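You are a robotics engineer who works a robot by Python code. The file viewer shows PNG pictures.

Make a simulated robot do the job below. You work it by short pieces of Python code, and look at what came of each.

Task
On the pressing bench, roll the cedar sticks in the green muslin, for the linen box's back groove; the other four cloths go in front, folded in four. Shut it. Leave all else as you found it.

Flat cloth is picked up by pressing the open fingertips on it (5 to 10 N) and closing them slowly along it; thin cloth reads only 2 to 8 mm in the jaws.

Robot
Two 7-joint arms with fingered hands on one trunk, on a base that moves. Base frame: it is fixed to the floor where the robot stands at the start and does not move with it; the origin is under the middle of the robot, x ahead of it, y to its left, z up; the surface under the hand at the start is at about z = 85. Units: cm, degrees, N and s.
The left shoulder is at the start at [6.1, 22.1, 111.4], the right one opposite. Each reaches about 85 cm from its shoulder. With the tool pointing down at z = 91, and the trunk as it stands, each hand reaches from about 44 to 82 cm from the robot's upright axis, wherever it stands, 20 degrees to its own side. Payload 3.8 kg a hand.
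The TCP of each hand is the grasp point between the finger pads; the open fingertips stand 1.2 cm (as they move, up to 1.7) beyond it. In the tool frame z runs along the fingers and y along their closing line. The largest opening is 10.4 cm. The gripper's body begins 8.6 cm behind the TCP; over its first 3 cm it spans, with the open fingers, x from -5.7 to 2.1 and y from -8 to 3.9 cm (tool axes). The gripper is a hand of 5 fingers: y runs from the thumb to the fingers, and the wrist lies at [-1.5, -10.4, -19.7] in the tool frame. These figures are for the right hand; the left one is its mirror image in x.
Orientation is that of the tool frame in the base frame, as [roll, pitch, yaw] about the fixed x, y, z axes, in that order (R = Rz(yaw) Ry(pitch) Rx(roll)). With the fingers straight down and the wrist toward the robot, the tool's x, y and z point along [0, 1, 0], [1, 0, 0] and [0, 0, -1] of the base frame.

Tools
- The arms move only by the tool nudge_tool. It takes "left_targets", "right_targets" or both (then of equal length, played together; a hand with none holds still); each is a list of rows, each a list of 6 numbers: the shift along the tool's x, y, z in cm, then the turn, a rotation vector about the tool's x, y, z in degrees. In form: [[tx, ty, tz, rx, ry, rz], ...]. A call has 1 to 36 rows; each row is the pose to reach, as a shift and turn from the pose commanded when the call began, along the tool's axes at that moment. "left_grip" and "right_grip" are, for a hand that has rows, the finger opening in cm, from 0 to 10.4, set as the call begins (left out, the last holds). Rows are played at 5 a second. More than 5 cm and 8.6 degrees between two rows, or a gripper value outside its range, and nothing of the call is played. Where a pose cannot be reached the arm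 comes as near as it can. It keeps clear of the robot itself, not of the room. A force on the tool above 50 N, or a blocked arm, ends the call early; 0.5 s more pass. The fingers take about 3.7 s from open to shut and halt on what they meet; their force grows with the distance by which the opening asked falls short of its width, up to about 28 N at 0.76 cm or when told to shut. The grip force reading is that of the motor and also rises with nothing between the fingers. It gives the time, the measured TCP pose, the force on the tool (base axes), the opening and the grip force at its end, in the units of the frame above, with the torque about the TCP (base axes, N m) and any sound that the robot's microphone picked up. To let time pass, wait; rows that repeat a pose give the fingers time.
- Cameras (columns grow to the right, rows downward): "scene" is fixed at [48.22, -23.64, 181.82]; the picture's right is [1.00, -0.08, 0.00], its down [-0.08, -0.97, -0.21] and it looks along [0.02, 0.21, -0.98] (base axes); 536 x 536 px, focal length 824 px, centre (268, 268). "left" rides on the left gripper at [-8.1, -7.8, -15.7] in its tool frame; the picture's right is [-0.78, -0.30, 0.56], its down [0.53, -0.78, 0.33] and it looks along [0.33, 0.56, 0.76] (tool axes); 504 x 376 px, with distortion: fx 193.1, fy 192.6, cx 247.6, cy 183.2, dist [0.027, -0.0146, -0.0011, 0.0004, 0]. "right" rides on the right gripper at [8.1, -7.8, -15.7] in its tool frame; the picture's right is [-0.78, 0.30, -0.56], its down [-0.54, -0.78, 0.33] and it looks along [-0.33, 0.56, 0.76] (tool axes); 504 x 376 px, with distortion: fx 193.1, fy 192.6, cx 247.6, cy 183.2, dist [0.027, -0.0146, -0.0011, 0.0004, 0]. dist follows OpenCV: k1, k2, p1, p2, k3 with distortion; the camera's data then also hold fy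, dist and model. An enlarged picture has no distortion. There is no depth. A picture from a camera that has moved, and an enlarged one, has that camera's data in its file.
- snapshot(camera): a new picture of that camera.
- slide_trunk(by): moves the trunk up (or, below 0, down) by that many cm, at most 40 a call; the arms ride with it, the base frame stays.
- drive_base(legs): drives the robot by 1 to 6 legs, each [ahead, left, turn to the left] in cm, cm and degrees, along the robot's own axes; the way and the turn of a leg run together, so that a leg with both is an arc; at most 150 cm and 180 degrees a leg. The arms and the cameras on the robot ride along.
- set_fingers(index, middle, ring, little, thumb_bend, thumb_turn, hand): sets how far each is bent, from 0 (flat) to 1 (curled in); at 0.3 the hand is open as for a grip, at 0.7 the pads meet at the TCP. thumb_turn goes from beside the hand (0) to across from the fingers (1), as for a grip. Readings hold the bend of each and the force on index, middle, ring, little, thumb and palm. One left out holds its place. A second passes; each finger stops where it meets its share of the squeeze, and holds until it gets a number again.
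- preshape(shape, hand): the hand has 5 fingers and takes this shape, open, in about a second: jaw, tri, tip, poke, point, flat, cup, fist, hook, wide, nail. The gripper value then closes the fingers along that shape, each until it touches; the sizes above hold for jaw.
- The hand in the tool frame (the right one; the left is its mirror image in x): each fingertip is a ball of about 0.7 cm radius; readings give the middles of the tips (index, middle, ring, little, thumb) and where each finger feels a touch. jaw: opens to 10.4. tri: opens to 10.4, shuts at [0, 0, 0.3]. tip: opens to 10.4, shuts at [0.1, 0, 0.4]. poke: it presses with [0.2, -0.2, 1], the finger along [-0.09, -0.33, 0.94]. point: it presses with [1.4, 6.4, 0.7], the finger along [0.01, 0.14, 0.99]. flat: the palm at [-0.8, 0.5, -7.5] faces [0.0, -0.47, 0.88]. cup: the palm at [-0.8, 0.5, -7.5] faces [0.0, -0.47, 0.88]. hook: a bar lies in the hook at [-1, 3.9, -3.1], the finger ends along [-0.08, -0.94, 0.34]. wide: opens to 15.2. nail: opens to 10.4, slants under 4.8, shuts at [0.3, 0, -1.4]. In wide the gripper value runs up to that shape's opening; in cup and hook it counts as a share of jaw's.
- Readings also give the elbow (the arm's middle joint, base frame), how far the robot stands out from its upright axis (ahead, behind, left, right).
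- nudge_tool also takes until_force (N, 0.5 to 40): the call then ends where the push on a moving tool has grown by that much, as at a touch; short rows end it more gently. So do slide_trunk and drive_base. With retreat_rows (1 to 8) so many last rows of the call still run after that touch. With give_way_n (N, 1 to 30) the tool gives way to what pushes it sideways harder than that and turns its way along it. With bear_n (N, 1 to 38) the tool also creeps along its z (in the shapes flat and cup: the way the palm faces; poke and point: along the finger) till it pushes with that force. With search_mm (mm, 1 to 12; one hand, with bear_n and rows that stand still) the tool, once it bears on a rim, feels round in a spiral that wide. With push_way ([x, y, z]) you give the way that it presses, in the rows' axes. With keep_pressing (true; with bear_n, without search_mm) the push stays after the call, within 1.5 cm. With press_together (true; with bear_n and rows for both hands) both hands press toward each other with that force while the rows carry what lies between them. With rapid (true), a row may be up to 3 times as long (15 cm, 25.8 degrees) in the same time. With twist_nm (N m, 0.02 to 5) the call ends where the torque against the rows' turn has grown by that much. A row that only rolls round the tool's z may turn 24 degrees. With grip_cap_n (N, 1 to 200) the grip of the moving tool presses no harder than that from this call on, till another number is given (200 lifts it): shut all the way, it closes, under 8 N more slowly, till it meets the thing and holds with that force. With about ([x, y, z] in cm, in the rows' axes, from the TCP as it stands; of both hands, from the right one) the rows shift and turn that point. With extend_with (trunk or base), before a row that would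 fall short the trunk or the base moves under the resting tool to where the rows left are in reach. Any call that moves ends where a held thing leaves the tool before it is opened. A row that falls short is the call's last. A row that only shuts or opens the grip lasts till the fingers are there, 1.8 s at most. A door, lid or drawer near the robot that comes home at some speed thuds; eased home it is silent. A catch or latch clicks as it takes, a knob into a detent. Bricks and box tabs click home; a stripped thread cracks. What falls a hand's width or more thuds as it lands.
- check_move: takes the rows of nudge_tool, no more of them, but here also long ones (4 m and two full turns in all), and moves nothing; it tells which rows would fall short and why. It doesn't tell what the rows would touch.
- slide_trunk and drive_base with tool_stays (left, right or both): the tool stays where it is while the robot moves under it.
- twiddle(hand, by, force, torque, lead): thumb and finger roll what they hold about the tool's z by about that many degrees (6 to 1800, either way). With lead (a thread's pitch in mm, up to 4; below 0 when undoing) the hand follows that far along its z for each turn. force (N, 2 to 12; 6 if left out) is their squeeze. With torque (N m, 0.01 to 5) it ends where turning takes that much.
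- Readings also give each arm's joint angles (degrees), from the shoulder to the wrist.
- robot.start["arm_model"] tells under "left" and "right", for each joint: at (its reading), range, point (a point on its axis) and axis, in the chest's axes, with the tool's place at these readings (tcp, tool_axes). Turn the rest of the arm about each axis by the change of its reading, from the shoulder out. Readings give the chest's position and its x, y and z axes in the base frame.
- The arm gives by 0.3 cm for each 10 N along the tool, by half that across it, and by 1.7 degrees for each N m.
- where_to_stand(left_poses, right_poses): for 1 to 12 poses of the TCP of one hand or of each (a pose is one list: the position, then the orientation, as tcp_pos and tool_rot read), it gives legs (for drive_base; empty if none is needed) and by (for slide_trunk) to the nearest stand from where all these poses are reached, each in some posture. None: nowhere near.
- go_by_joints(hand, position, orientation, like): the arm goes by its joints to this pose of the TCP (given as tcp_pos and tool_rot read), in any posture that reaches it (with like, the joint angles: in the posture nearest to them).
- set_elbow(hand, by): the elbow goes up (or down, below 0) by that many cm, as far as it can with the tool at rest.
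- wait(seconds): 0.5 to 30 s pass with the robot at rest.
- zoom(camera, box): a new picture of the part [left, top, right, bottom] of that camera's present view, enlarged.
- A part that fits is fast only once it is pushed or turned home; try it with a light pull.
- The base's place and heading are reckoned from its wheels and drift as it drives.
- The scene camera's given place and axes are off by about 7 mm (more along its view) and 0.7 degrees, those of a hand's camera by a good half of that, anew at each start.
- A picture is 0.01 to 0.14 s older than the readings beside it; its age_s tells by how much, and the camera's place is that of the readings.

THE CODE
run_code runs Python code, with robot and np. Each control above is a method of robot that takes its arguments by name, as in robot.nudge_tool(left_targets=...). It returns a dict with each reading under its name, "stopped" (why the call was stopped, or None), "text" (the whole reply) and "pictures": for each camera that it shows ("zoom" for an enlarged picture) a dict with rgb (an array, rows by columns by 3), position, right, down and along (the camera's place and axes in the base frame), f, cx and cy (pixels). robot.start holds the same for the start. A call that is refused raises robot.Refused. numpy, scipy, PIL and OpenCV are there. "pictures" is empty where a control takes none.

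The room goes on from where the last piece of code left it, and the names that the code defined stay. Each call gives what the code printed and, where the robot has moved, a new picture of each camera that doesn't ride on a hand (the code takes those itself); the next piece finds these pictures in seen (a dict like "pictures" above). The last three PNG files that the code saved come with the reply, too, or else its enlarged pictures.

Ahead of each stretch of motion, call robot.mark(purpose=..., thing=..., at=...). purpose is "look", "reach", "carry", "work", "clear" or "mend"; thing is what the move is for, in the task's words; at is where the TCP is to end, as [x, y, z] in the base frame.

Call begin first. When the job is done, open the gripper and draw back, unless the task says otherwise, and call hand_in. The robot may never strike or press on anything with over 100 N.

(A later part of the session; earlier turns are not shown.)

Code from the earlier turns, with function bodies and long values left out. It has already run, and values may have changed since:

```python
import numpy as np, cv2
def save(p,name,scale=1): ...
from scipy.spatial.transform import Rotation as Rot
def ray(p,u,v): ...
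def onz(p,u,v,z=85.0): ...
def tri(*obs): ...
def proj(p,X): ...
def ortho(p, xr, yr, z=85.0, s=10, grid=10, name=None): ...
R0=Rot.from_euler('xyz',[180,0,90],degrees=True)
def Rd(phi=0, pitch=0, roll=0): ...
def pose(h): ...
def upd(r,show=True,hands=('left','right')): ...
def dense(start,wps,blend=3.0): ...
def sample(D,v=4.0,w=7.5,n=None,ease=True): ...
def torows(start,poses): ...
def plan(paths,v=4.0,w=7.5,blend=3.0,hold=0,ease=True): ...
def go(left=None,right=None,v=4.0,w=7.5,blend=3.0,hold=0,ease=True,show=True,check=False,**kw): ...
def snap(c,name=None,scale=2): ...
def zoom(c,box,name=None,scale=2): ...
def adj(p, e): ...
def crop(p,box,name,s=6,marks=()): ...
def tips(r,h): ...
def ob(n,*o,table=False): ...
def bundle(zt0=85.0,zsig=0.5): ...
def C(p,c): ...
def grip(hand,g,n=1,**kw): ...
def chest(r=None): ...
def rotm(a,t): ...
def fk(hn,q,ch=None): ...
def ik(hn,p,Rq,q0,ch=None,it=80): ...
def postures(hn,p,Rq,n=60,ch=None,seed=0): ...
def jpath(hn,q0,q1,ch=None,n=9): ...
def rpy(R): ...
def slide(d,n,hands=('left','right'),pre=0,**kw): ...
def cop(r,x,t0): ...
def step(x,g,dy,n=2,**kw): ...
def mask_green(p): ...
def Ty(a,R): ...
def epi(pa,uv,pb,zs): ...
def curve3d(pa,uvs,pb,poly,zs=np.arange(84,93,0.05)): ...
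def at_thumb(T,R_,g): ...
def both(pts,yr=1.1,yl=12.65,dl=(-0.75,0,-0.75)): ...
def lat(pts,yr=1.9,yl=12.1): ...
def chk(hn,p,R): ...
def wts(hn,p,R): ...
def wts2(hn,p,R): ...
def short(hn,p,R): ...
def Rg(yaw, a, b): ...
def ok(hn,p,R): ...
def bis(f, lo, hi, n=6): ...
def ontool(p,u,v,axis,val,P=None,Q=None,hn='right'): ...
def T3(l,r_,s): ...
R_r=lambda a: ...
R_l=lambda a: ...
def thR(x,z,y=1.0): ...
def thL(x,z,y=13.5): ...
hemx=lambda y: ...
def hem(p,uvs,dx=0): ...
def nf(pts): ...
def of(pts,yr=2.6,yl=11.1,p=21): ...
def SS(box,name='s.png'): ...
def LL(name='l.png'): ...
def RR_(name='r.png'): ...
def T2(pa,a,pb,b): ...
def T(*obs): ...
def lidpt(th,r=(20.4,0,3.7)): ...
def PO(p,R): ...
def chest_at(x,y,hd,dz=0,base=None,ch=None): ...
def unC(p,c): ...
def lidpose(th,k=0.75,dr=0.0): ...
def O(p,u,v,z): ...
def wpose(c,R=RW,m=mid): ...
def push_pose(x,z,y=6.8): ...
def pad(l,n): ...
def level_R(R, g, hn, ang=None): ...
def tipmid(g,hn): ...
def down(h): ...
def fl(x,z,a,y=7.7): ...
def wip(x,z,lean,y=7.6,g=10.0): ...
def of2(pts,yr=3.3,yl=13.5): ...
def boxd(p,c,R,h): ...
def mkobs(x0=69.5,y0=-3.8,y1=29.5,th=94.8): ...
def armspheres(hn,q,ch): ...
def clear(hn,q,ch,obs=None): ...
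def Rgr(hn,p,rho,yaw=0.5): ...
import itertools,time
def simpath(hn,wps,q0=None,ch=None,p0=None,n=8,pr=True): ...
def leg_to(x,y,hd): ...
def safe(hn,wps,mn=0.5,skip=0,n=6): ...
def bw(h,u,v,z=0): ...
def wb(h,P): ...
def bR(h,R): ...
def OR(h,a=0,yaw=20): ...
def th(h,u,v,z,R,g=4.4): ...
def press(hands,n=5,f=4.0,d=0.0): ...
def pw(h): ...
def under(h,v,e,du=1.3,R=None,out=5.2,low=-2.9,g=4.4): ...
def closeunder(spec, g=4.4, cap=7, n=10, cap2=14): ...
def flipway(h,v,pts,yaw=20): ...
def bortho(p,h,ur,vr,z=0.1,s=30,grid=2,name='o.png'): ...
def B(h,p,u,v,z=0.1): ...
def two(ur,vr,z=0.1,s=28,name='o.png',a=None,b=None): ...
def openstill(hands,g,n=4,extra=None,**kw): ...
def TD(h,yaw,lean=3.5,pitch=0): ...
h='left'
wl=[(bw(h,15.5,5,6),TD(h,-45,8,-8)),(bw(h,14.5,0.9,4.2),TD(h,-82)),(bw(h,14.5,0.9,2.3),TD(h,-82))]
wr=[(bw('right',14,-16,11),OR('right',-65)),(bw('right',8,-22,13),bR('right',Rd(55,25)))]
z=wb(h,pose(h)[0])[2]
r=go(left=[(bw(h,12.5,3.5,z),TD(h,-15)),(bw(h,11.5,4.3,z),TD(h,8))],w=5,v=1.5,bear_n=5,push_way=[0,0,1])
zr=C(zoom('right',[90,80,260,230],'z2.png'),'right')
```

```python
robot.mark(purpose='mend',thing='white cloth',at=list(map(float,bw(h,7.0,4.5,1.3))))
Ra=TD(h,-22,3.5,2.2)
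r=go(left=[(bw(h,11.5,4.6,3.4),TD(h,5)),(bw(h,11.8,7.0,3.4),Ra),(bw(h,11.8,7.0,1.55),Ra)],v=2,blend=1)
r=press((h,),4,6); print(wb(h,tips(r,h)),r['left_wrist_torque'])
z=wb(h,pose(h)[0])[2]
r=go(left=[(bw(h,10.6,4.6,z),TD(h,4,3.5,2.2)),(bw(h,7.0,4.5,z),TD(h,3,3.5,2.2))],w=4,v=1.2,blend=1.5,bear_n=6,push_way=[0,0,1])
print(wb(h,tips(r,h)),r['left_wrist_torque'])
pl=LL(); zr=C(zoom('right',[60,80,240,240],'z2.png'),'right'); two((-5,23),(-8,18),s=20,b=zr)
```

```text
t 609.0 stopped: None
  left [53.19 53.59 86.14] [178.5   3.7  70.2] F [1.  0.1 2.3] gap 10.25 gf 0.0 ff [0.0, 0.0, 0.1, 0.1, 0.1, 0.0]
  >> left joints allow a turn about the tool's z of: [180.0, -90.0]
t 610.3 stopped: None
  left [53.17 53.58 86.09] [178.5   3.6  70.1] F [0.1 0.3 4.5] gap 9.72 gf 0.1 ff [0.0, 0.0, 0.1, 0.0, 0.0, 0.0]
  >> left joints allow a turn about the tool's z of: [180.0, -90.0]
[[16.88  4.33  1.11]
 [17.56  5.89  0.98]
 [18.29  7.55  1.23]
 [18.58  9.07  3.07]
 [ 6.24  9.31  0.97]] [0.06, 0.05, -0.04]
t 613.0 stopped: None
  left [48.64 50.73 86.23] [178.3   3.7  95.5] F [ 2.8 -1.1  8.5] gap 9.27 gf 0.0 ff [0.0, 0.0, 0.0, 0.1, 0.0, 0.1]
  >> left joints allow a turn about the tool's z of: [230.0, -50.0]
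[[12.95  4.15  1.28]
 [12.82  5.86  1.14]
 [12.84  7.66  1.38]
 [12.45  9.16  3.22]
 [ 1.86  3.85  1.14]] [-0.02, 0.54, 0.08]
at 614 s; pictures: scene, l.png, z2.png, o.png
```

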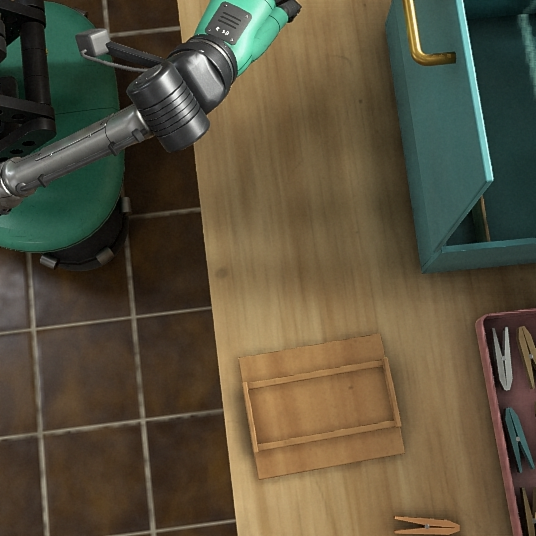

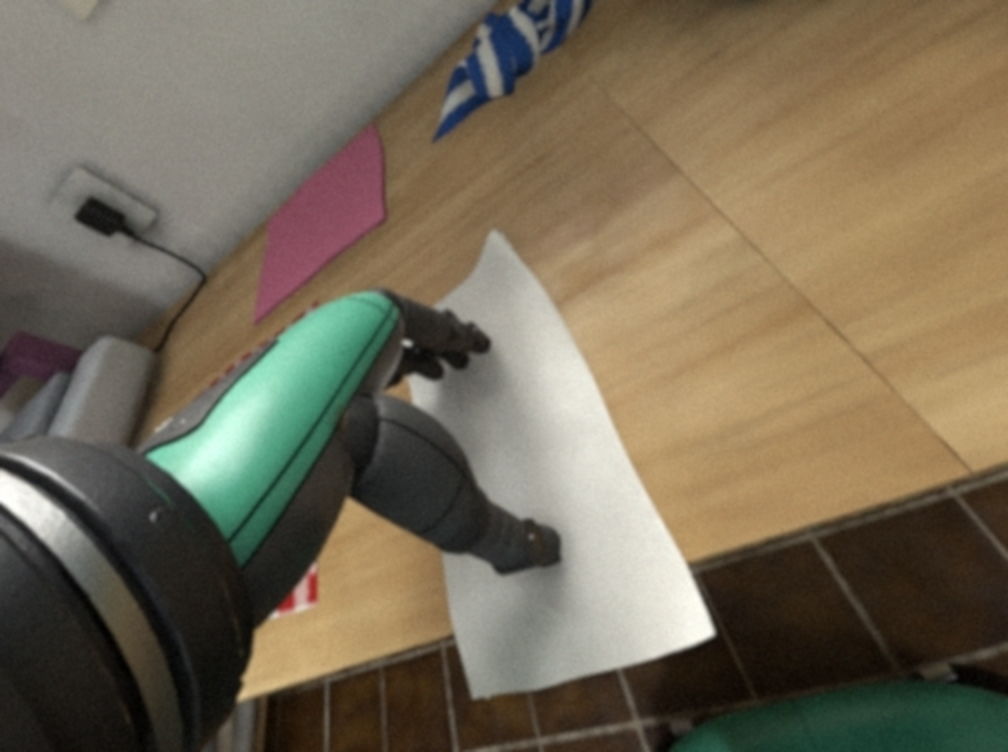

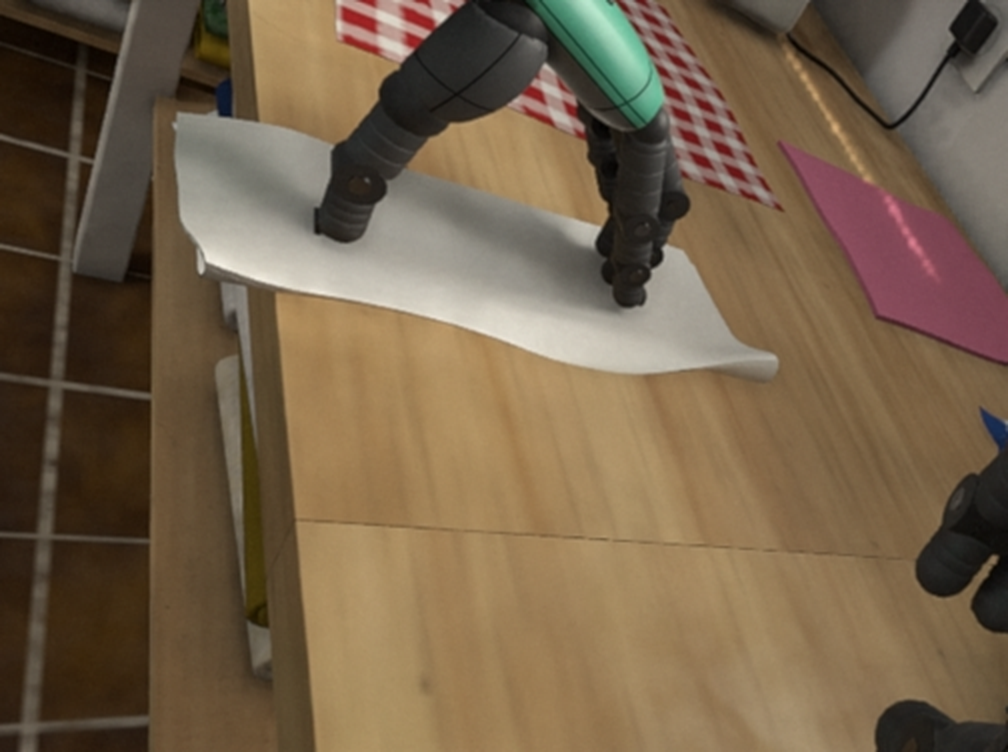

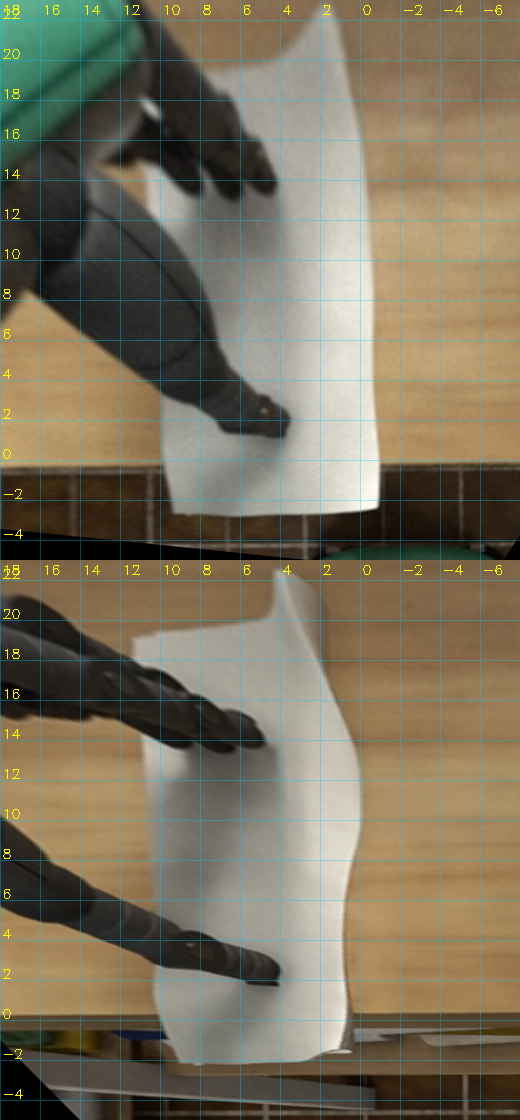

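```python
robot.mark(purpose='work',thing='white cloth',at=list(map(float,bw(h,6.2,4.5,1.3))))
r=slide(bw(h,-0.8,0)-bw(h,0,0),2,(h,),bear_n=5,push_way=[0,0,1])
R1=OR(h,0,0)
wl=[(bw(h,5.5,4.4,4.2),TD(h,2,2,8)),th(h,-3,4.3,2.6,OR(h,-20,0))]+under(h,4.3,-0.1,1.45,R1,out=5.6,low=-2.4)
robot.mark(purpose='reach',thing='white cloth',at=list(map(float,wl[-1][0])))
r=go(left=wl,check=True)
if 'short' not in r['text']:
    r=go(left=wl,v=2.0,blend=1.2,left_grip=4.4)
    print(wb(h,tips(r,h)),r['left_joint angles'])
    pl=LL(); zr=C(zoom('right',[40,80,240,240],'z2.png'),'right')
```

```text
t 615.2 stopped: None
  left [47.86 50.7  86.26] [178.3   3.8  95.1] F [ 2.5 -0.8  7.2] gap 9.41 gf 0.1 ff [0.1, 0.1, 0.0, 0.1, 0.0, 0.0]
  >> left joints allow a turn about the tool's z of: [230.0, -50.0]
   torque left [0.01, 0.45, 0.06] None
12 rows: every row is in reach
left fingertips at the last pose, as now bent (base frame): [[44.2, 49.8, 92.3], [44.2, 51.5, 92.2], [43.8, 53.2, 92.5], [42.0, 54.6, 93.3], [38.7, 50.3, 82.6]]
t 619.2 stopped: None
  left [41.1  50.29 87.32] [118.8  -0.2  92.1] F [ 0.5 -0.2  0. ] gap 4.45 gf 0.0 ff [0.0, 0.0, 0.0, 0.1, 0.1, 0.0]
  >> left joints allow a turn about the tool's z of: [290.0, -90.0]
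[[ 1.27  3.59  4.87]
 [ 1.23  5.46  4.93]
 [ 0.91  7.06  5.13]
 [ 0.02  8.63  5.79]
 [-1.63  4.37 -0.22]] [14.6, 32.1, -76.4, 114.9, -83.6, -76.2, 96.5]
at 619 s; pictures: scene, l.png, z2.png
```

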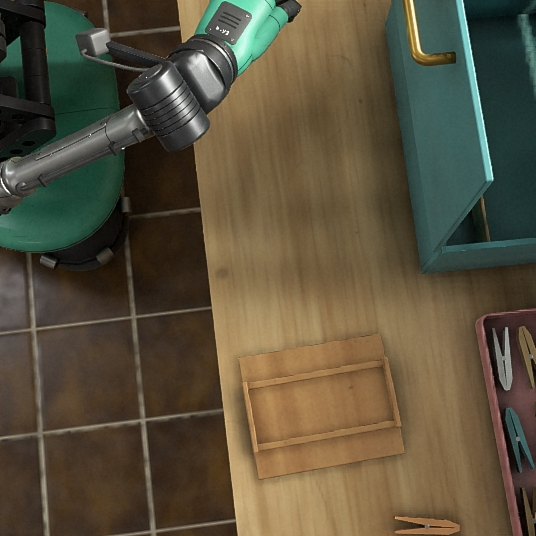

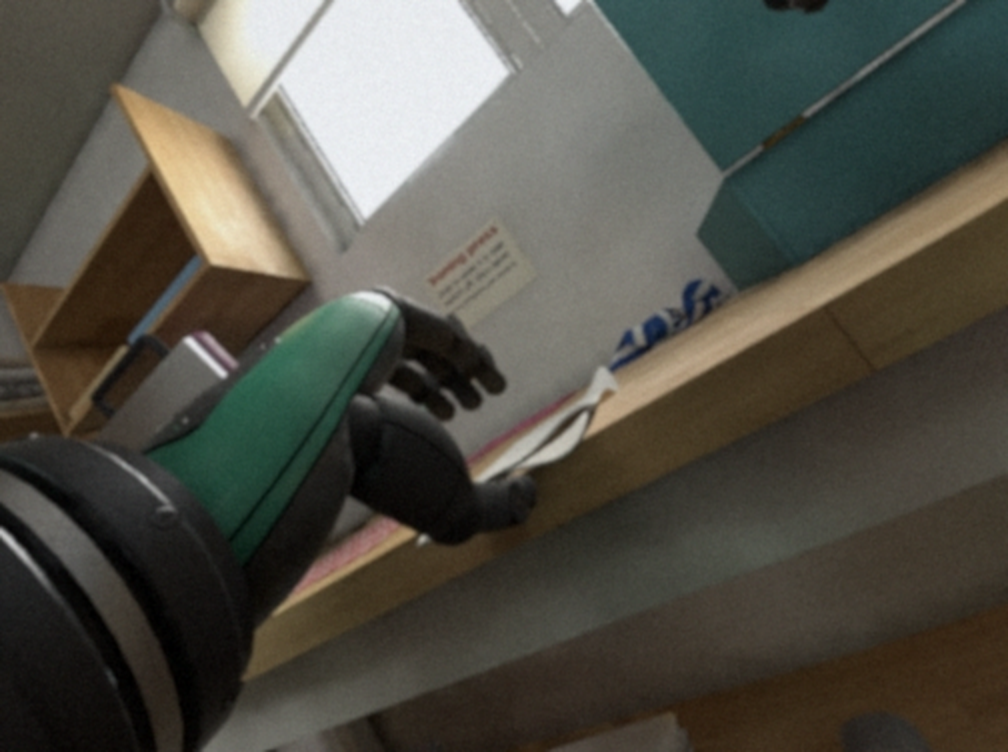

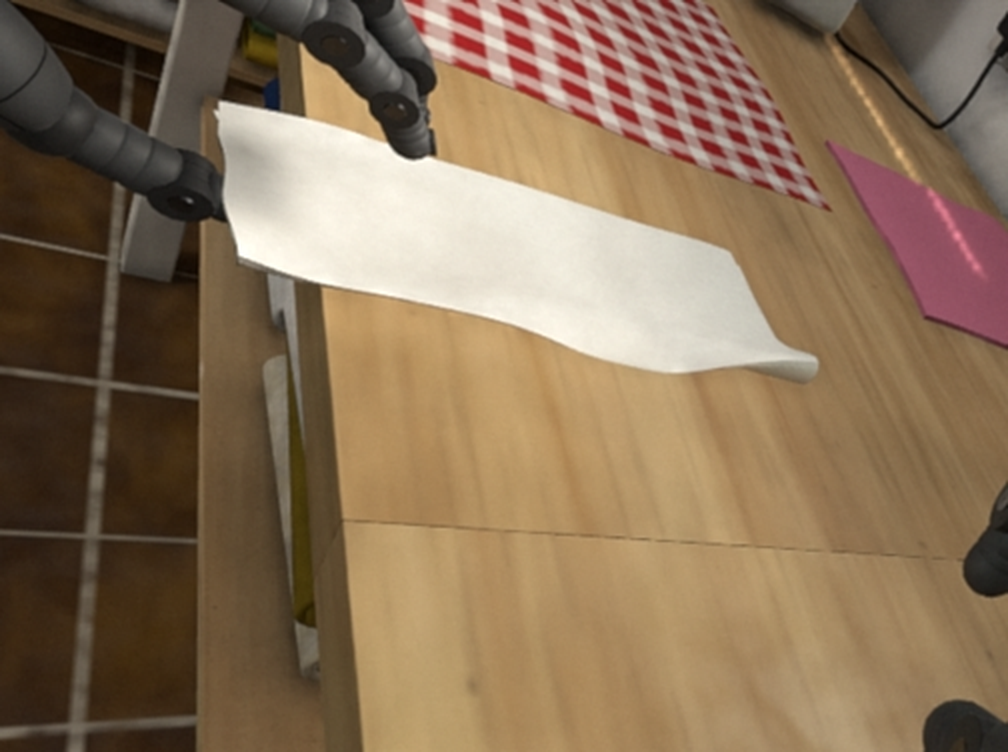

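```python
r=closeunder({h:(bw(h,-1.4,4.35,0.2),R1)})
print(wb(h,pose(h)[0]))
robot.mark(purpose='work',thing='white cloth',at=list(map(float,bw(h,17,4.6,2.2))))
wl=flipway(h,4.35,[(0.3,4.5,-12,0),(3.8,7.2,-30,0),(8.3,8,-50,0.1)],0)
r=go(left=wl,v=2.2,w=6,blend=2,left_grip=0,grip_cap_n=10)
pl=LL(); zr=C(zoom('right',[60,70,260,240],'z2.png'),'right')
```

```text
t 621.9 stopped: None
  left [40.32 50.34 85.93] [118.7  -0.2  92.2] F [0.4 0.1 2.7] gap 0.0 gf 7.3 ff [0.0, 0.1, 0.0, 0.1, 0.0, 0.0]
  >> left joints allow a turn about the tool's z of: [290.0, -90.0]
[-1.26  4.39  1.13]
t 624.6 stopped: None
  left [49.92 50.82 92.67] [169.3   0.   92.3] F [ 0.2 -0.1  0.6] gap 0.0 gf 10.2 ff [0.1, 0.1, 0.0, 0.0, 0.0, 0.1]
  >> left joints allow a turn about the tool's z of: [240.0, -50.0]
at 625 s; pictures: scene, l.png, z2.png
```

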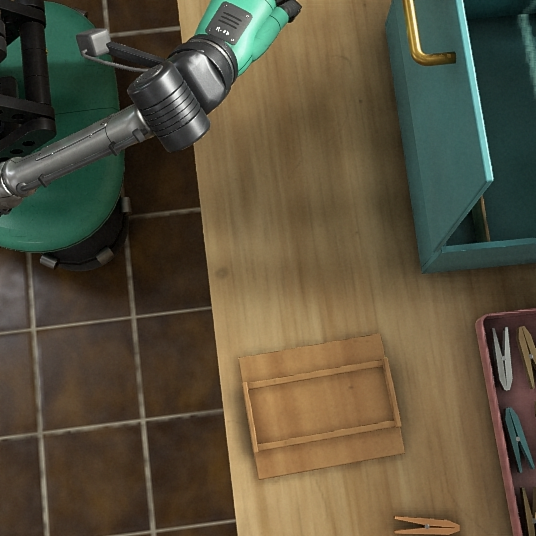

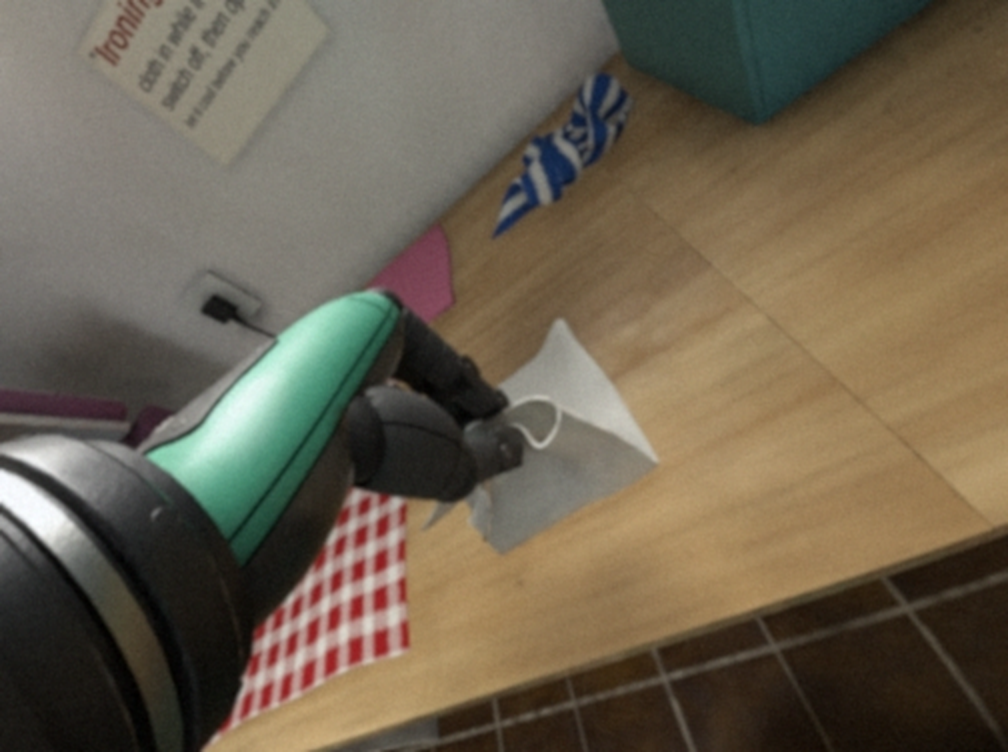

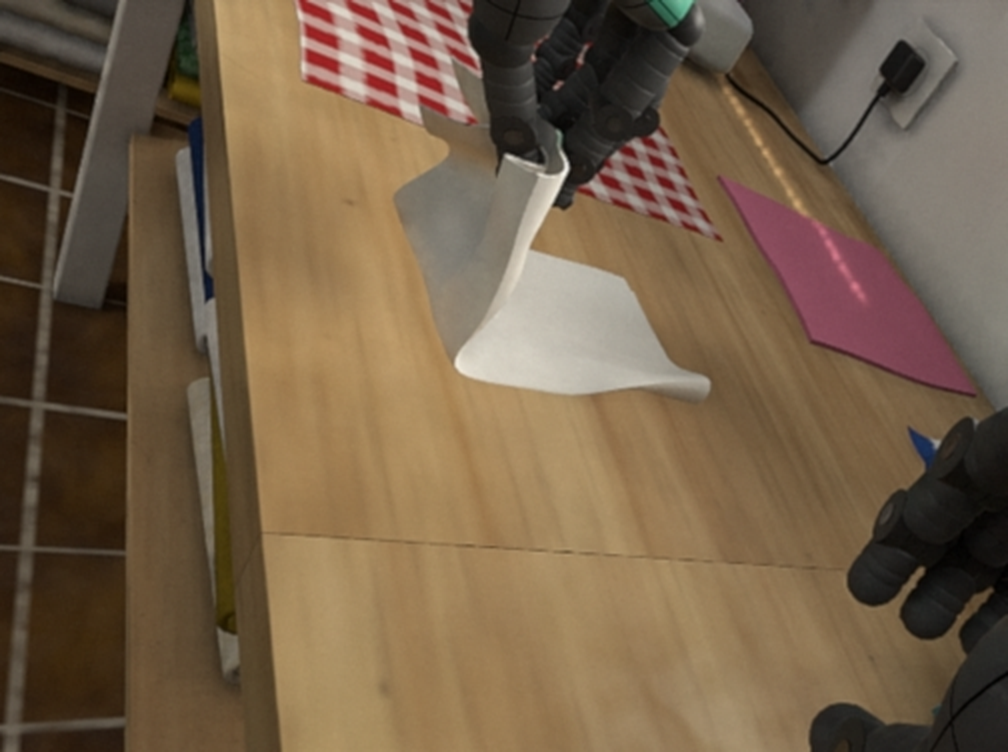

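```python
print('far spine corner',B(h,pl,563,318,1.2),'far free corner R',B('right',zr,627,278),'kink',B(h,pl,658,462,0.4))
wl=flipway(h,4.5,[(12.3,6.4,-68,0),(14.3,4.5,-78,0.1)],0)
r=go(left=wl,v=2.0,w=6,blend=2)
pl=LL(); zr=C(zoom('right',[100,90,260,230],'z2.png'),'right'); two((2,24),(-6,16),s=25,b=zr)
```

```text
far spine corner [20.13  0.52  1.2 ] far free corner R [19.09 11.33  0.1 ] kink [ 7.05 -0.58  0.4 ]
t 626.2 stopped: None
  left [55.85 51.04 89.36] [-162.8    0.4   92.1] F [ 0.3 -0.5  0.4] gap 0.0 gf 9.8 ff [0.0, 0.1, 0.0, 0.0, 0.0, 0.0]
  >> left joints allow a turn about the tool's z of: [100.0, -80.0]
at 626 s; pictures: scene, l.png, z2.png, o.png
```

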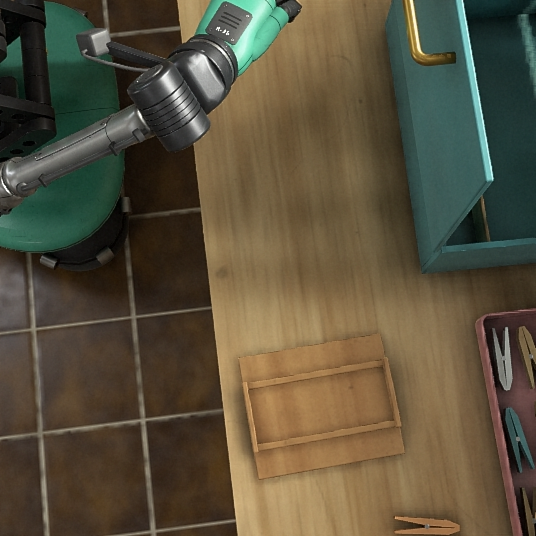

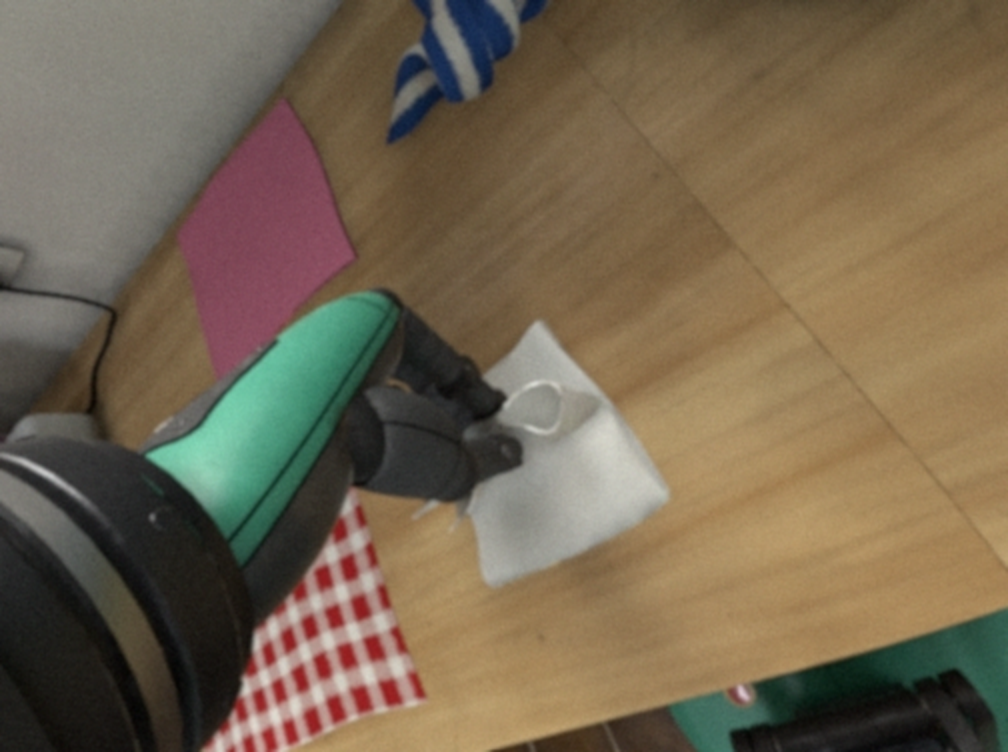

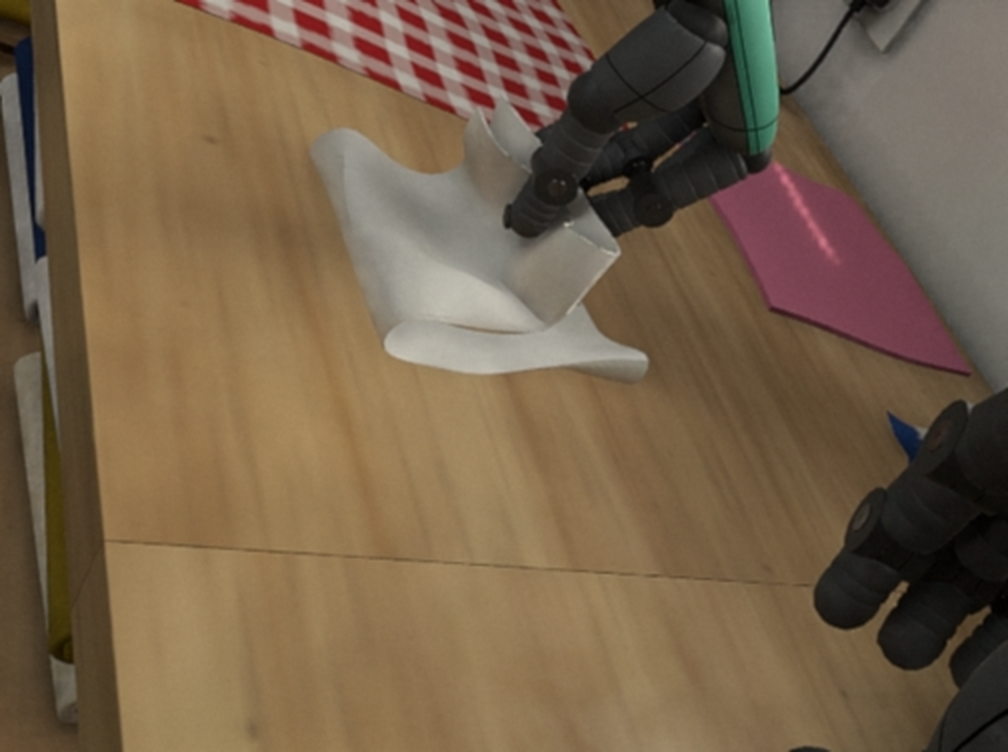

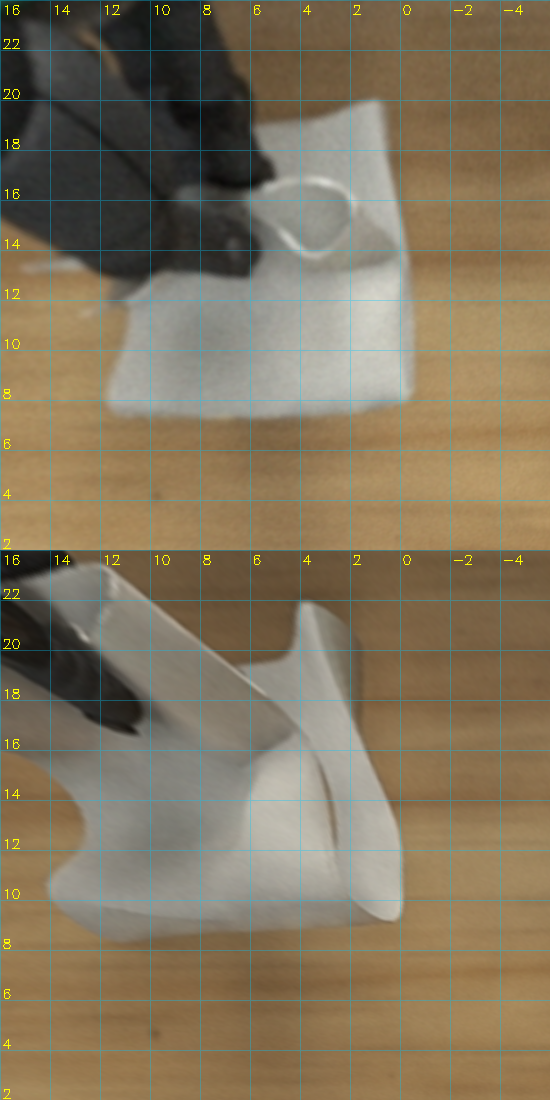

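```python
r=go(left=[(bw(h,16.3,5.0,3.4),OR(h,-88,0)),(bw(h,17.2,5.2,2.5),OR(h,-95,0))],v=1.2,w=4,blend=1)
robot.mark(purpose='clear',thing='white cloth',at=list(map(float,bw(h,18,5.2,7))))
r=openstill((h,),2.6,4,extra=[0.3,0,1.6])
r=slide([0.8,0,3.0],3,(h,))
pl=LL(); zr=C(zoom('right',[100,90,260,230],'z2.png'),'right'); two((2,24),(-6,16),s=25,b=zr)
```

```text
t 627.7 stopped: None
  left [58.7  51.89 87.27] [-146.2   -0.2   92.3] F [-0.2 -0.5  0.5] gap 0.0 gf 9.8 ff [0.0, 0.1, 0.1, 0.0, 0.0, 0.1]
  >> left joints allow a turn about the tool's z of: [50.0, -30.0]
t 628.9 stopped: None
  left [60.1  51.95 88.18] [-146.3   -0.2   92.4] F [-0.1 -0.3  0. ] gap 2.66 gf 0.2 ff [0.0, 0.0, 0.0, 0.0, 0.0, 0.0]
  >> left joints allow a turn about the tool's z of: [40.0, -20.0]
t 630.0 stopped: None
  left [60.97 51.99 91.19] [-146.3   -0.2   92.3] F [ 0.4 -0.1  0.3] gap 2.66 gf 0.1 ff [0.1, 0.0, 0.0, 0.1, 0.1, 0.1]
  >> left joints allow a turn about the tool's z of: [40.0, -20.0]
   torque left [-0.01, 0.06, -0.01] None
at 630 s; pictures: scene, l.png, z2.png, o.png
```

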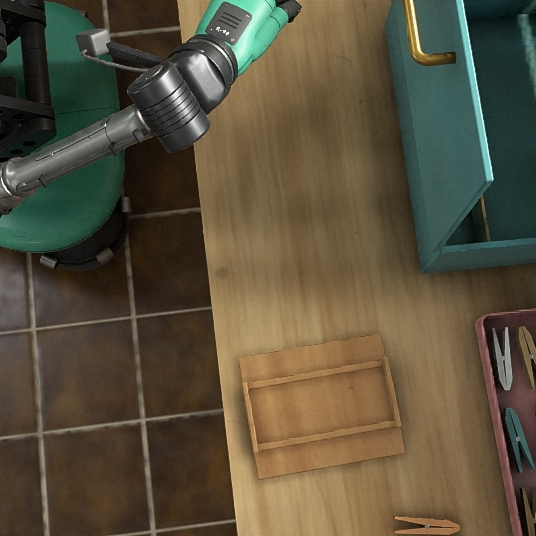

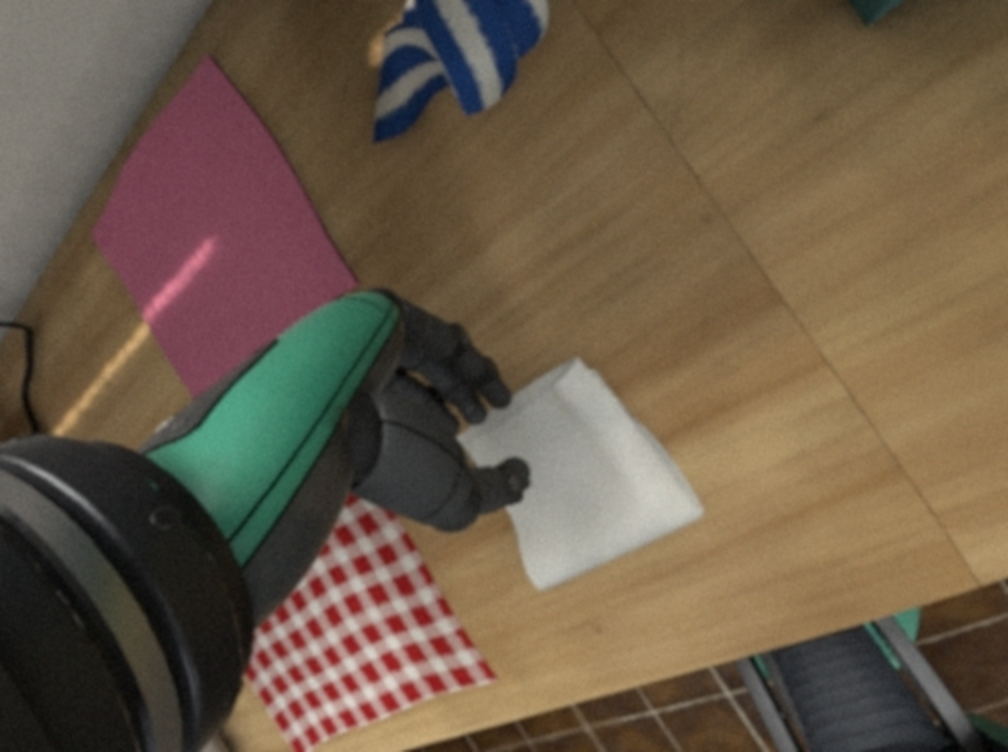

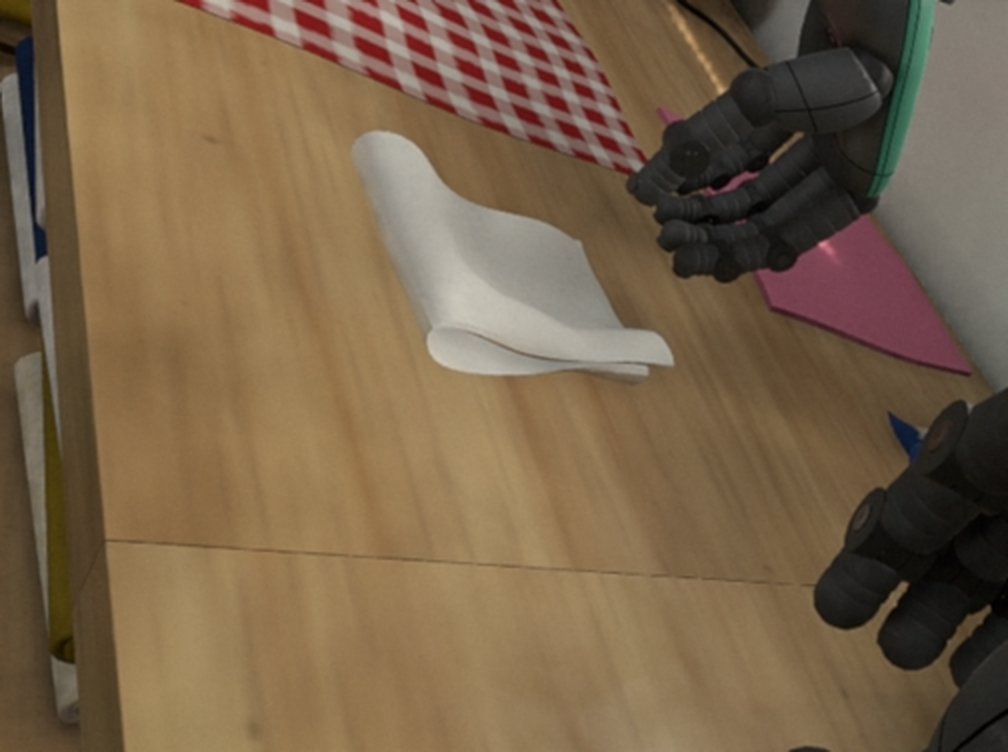

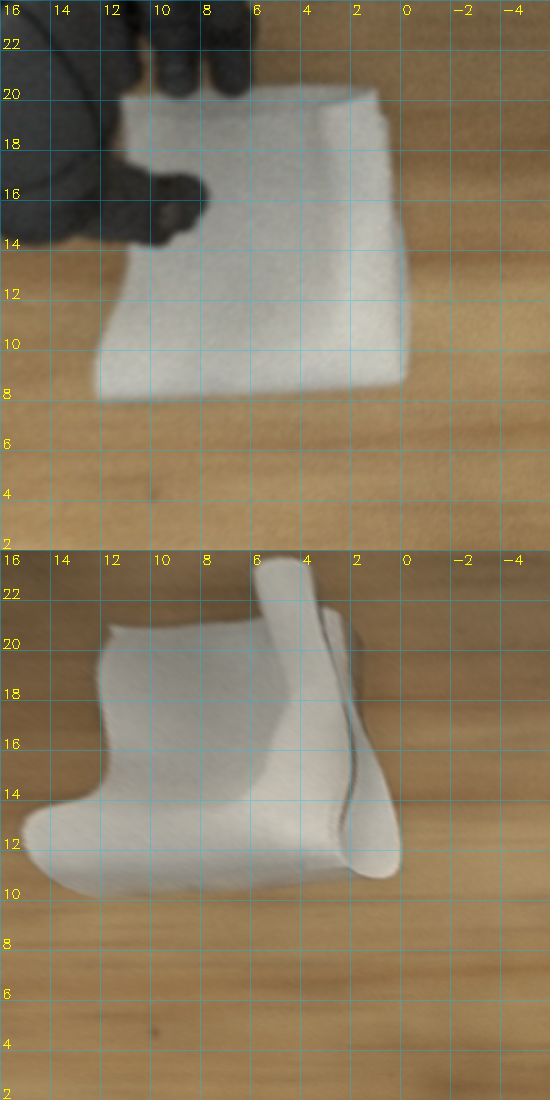

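```python
t0=time.time(); res=[]
def RY(yaw,pitch,lean=0): return Rot.from_euler('z',yaw,degrees=True)*Rot.from_euler('y',-pitch,degrees=True)*Rot.from_euler('x',-lean,degrees=True)*R0
opts={'A3':[([84.2,12.5,87.3],RY(-88,12)),([84.2,4,97],RY(-88,25))],'A3b':[([83.5,12.5,87.3],RY(-75,12)),([85,4,97],RY(-75,25))],
      'A1':[([80.3,7.5,87.3],RY(1,-15,10)),([88.5,7.5,97],RY(1,0,10))],'B1':[([80.3,20,87.3],RY(1,-12,5)),([88.5,20,97],RY(1,5,5))],
      'B3':[([84.2,24.5,87.5],RY(-88,-20)),([84.2,15,97],RY(-88,10))],'B2':[([87.5,20,87.5],RY(1,0,5)),([79.5,20,97],RY(1,-10,5))]}
for nm,poses in opts.items():
    out=[]
    for b in [(14.5,y,hd) for y in (26,33,40,47) for hd in (-45,-60,-75)]:
        for dz in (-6,5):
            ch=chest_at(*b,dz); best=None
            for q,el,mg in postures('left',np.array(poses[0][0],float),poses[0][1],6,ch):
                q2,e=ik('left',np.array(poses[1][0],float),poses[1][1],q,ch)
                if e>0.1 or mg<8 or min(q[3],q2[3])<22: continue
                c=min(clear('left',q,ch),clear('left',q2,ch))
                if best is None or c>best[0]: best=(c,b,dz,np.round(q),np.round(el))
            if best: out.append(best)
    out.sort(key=lambda o:-o[0][0]); print(nm)
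    for o in out[:5]: print('  ',o)
print(time.time()-t0)
```

```text
A3
   ((3.7, 'flange', 'far'), (14.5, 33, -45), -6, array([ 111.,   51., -135.,   61.,  -11.,   39.,  104.]), array([ 62.,  47., 116.]))
   ((3.7, 'flange', 'far'), (14.5, 33, -75), 5, array([ -20.,  107.,  -39.,   76., -136.,  -38., -125.]), array([ 66.,  37., 129.]))
   ((3.7, 'flange', 'far'), (14.5, 40, -75), 5, array([ -44.,  109.,  -11.,   70., -138.,  -34., -119.]), array([ 66.,  41., 127.]))
   ((2.6, 'fore2', 'lid'), (14.5, 26, -75), 5, array([  -8.,  109.,  -59.,   78., -130.,  -46., -133.]), array([ 65.,  32., 130.]))
   ((2.0, 'fore2', 'lid'), (14.5, 40, -75), -6, array([ -27.,  130.,  -39.,   80., -121.,  -44., -118.]), array([ 63.,  37., 126.]))
A3b
   ((1.2, 'cam', 'lid'), (14.5, 26, -45), 5, array([  98.,   63., -129.,   73.,  -11.,   21.,  100.]), array([ 61.,  46., 123.]))
   ((1.2, 'cam', 'lid'), (14.5, 26, -60), 5, array([ -40.,  117.,  -16.,   84., -119.,  -28., -134.]), array([ 64.,  37., 130.]))
   ((1.2, 'cam', 'lid'), (14.5, 26, -75), 5, array([  27.,  109.,  -83.,   89., -130.,  -28., -133.]), array([ 64.,  37., 130.]))
   ((1.2, 'cam', 'lid'), (14.5, 33, -45), -6, array([ 113.,   58., -130.,   75.,  -38.,   25.,  134.]), array([ 62.,  51., 116.]))
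   ((1.2, 'cam', 'lid'), (14.5, 33, -45), 5, array([  93.,   53., -123.,   65.,  -18.,   19.,  110.]), array([ 62.,  48., 121.]))
A1
   ((0.9, 'fore', 'lid'), (14.5, 40, -75), 5, array([  84.,   79., -102.,   82., -113.,   56.,  -84.]), array([ 66.,  41., 122.]))
   ((0.7, 'fore', 'lid'), (14.5, 33, -75), 5, array([  68.,   91.,  -88.,   93., -116.,   54.,  -84.]), array([ 66.,  40., 123.]))
   ((0.7, 'fore', 'lid'), (14.5, 40, -75), -6, array([ -47.,   98.,   41.,   89., -107.,   68.,  -89.]), array([ 66.,  43., 115.]))
   ((0.3, 'fore', 'lid'), (14.5, 47, -75), -6, array([ 110.,   69., -118.,   74., -103.,   67.,  -90.]), array([ 66.,  43., 115.]))
   ((0.2, 'fore', 'lid'), (14.5, 47, -75), 5, array([  95.,   63., -118.,   66., -103.,   53.,  -86.]), array([ 65.,  40., 122.]))
B1
   ((0.6, 'wrist', 'lid'), (14.5, 47, -60), -6, array([  51.,   55.,  -33.,   84., -140.,   93., -106.]), array([ 63.,  53., 102.]))
   ((0.6, 'wrist', 'lid'), (14.5, 47, -75), -6, array([  4.,  65.,  15.,  97.,  43., -94.,  75.]), array([ 64.,  53., 101.]))
   ((0.5, 'wrist', 'lid'), (14.5, 33, -60), -6, array([ 105.,   92., -106.,  105., -116.,   74.,  -98.]), array([ 62.,  54., 112.]))
   ((0.5, 'wrist', 'lid'), (14.5, 33, -60), 5, array([  91.,   86., -110.,   99., -122.,   58.,  -89.]), array([ 63.,  51., 122.]))
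   ((0.5, 'wrist', 'lid'), (14.5, 33, -75), 5, array([  52.,  109.,  -84.,  107., -119.,   45.,  -82.]), array([ 63.,  47., 129.]))
B3
   ((1.6, 'flange', 'lw'), (14.5, 26, -45), -6, array([  45.,   44.,   -1.,   71.,   51., -104.,  -52.]), array([58., 42., 98.]))
   ((1.6, 'flange', 'lw'), (14.5, 26, -60), -6, array([ 140.,  100., -131.,   83.,  -86.,   79.,  137.]), array([ 61.,  49., 109.]))
   ((1.6, 'flange', 'lw'), (14.5, 26, -75), -6, array([ 119.,  124., -103.,   88.,  -90.,   84.,  133.]), array([ 59.,  47., 107.]))
   ((1.6, 'flange', 'lw'), (14.5, 26, -75), 5, array([ -44.,  129.,  -57.,   82., -123.,  -47., -125.]), array([ 64.,  21., 133.]))
   ((1.6, 'flange', 'lw'), (14.5, 33, -45), -6, array([  54.,   36.,   -7.,   63.,   45., -102.,  -50.]), array([59., 44., 99.]))
B2
   ((-0.1, 'wrist', 'lid'), (14.5, 33, -60), -6, array([ 102.,   89., -106.,   97., -127.,   67.,  -98.]), array([ 63.,  52., 112.]))
   ((-0.1, 'wrist', 'lid'), (14.5, 47, -60), -6, array([  54.,   53.,  -35.,   76., -151.,   83., -110.]), array([ 63.,  52., 102.]))
   ((-0.2, 'fore', 'lid'), (14.5, 26, -45), 5, array([ 102.,   65., -127.,   85., -128.,   46.,  -87.]), array([ 61.,  47., 124.]))
   ((-0.2, 'wrist', 'lid'), (14.5, 26, -75), 5, array([  48.,  114.,  -90.,  102., -138.,   34.,  -70.]), array([ 62.,  41., 130.]))
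   ((-0.2, 'wrist', 'lid'), (14.5, 33, -60), 5, array([  87.,   82., -108.,   90., -134.,   53.,  -85.]), array([ 64.,  49., 122.]))
10.800156593322754
at 630 s; pictures: none, as the robot has not moved
```

```python
Rt=TD(h,0,3.5,1.5)
robot.mark(purpose='reach',thing='white cloth',at=list(map(float,bw(h,15.8,4.9,1.6))))
r=go(left=[(bw(h,16.2,4.9,4.6),TD(h,0,3,-6)),(bw(h,15.8,4.9,1.9),Rt)],v=2,blend=1.5)
r=press((h,),4,5); print(wb(h,tips(r,h)),r['left_wrist_torque'])
robot.mark(purpose='work',thing='white cloth',at=list(map(float,bw(h,4.0,4.9,1.6))))
r=slide(bw(h,-11.4,0)-bw(h,0,0),12,(h,),bear_n=5,push_way=[0,0,1])
print(wb(h,tips(r,h)))
pl=LL(); zr=C(zoom('right',[50,90,210,230],'z2.png'),'right'); two((-6,14),(-5,17),s=25,b=zr)
```

```text
t 631.7 stopped: None
  left [57.3  51.45 86.69] [178.4   3.7  91.9] F [ 0.  -0.3  0.4] gap 2.66 gf 0.0 ff [0.0, 0.0, 0.1, 0.0, 0.1, 0.0]
  >> left joints allow a turn about the tool's z of: [130.0, -110.0]
t 632.6 stopped: None
  left [57.35 51.43 86.37] [178.3   3.8  91.8] F [0.5 0.1 4.6] gap 2.69 gf 0.1 ff [0.1, 0.0, 0.1, 0.1, 0.0, 0.1]
  >> left joints allow a turn about the tool's z of: [130.0, -110.0]
[[17.81  4.2   1.22]
 [17.82  5.96  1.26]
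 [17.93  7.59  1.25]
 [18.06  9.16  2.55]
 [13.73  4.87  1.29]] [0.06, 0.07, 0.03]
t 635.4 stopped: None
  left [46.01 50.97 86.48] [178.2   3.4  92.3] F [ 2.2 -0.6  6. ] gap 2.49 gf 0.2 ff [0.1, 0.1, 0.0, 0.0, 0.0, 0.0]
  >> left joints allow a turn about the tool's z of: [240.0, -40.0]
   torque left [0.06, 0.08, 0.01] None
[[6.46 4.19 1.33]
 [6.5  5.77 1.29]
 [6.56 7.58 1.38]
 [6.67 9.14 2.7 ]
 [2.39 4.83 1.39]]
at 635 s; pictures: scene, l.png, z2.png, o.png
```

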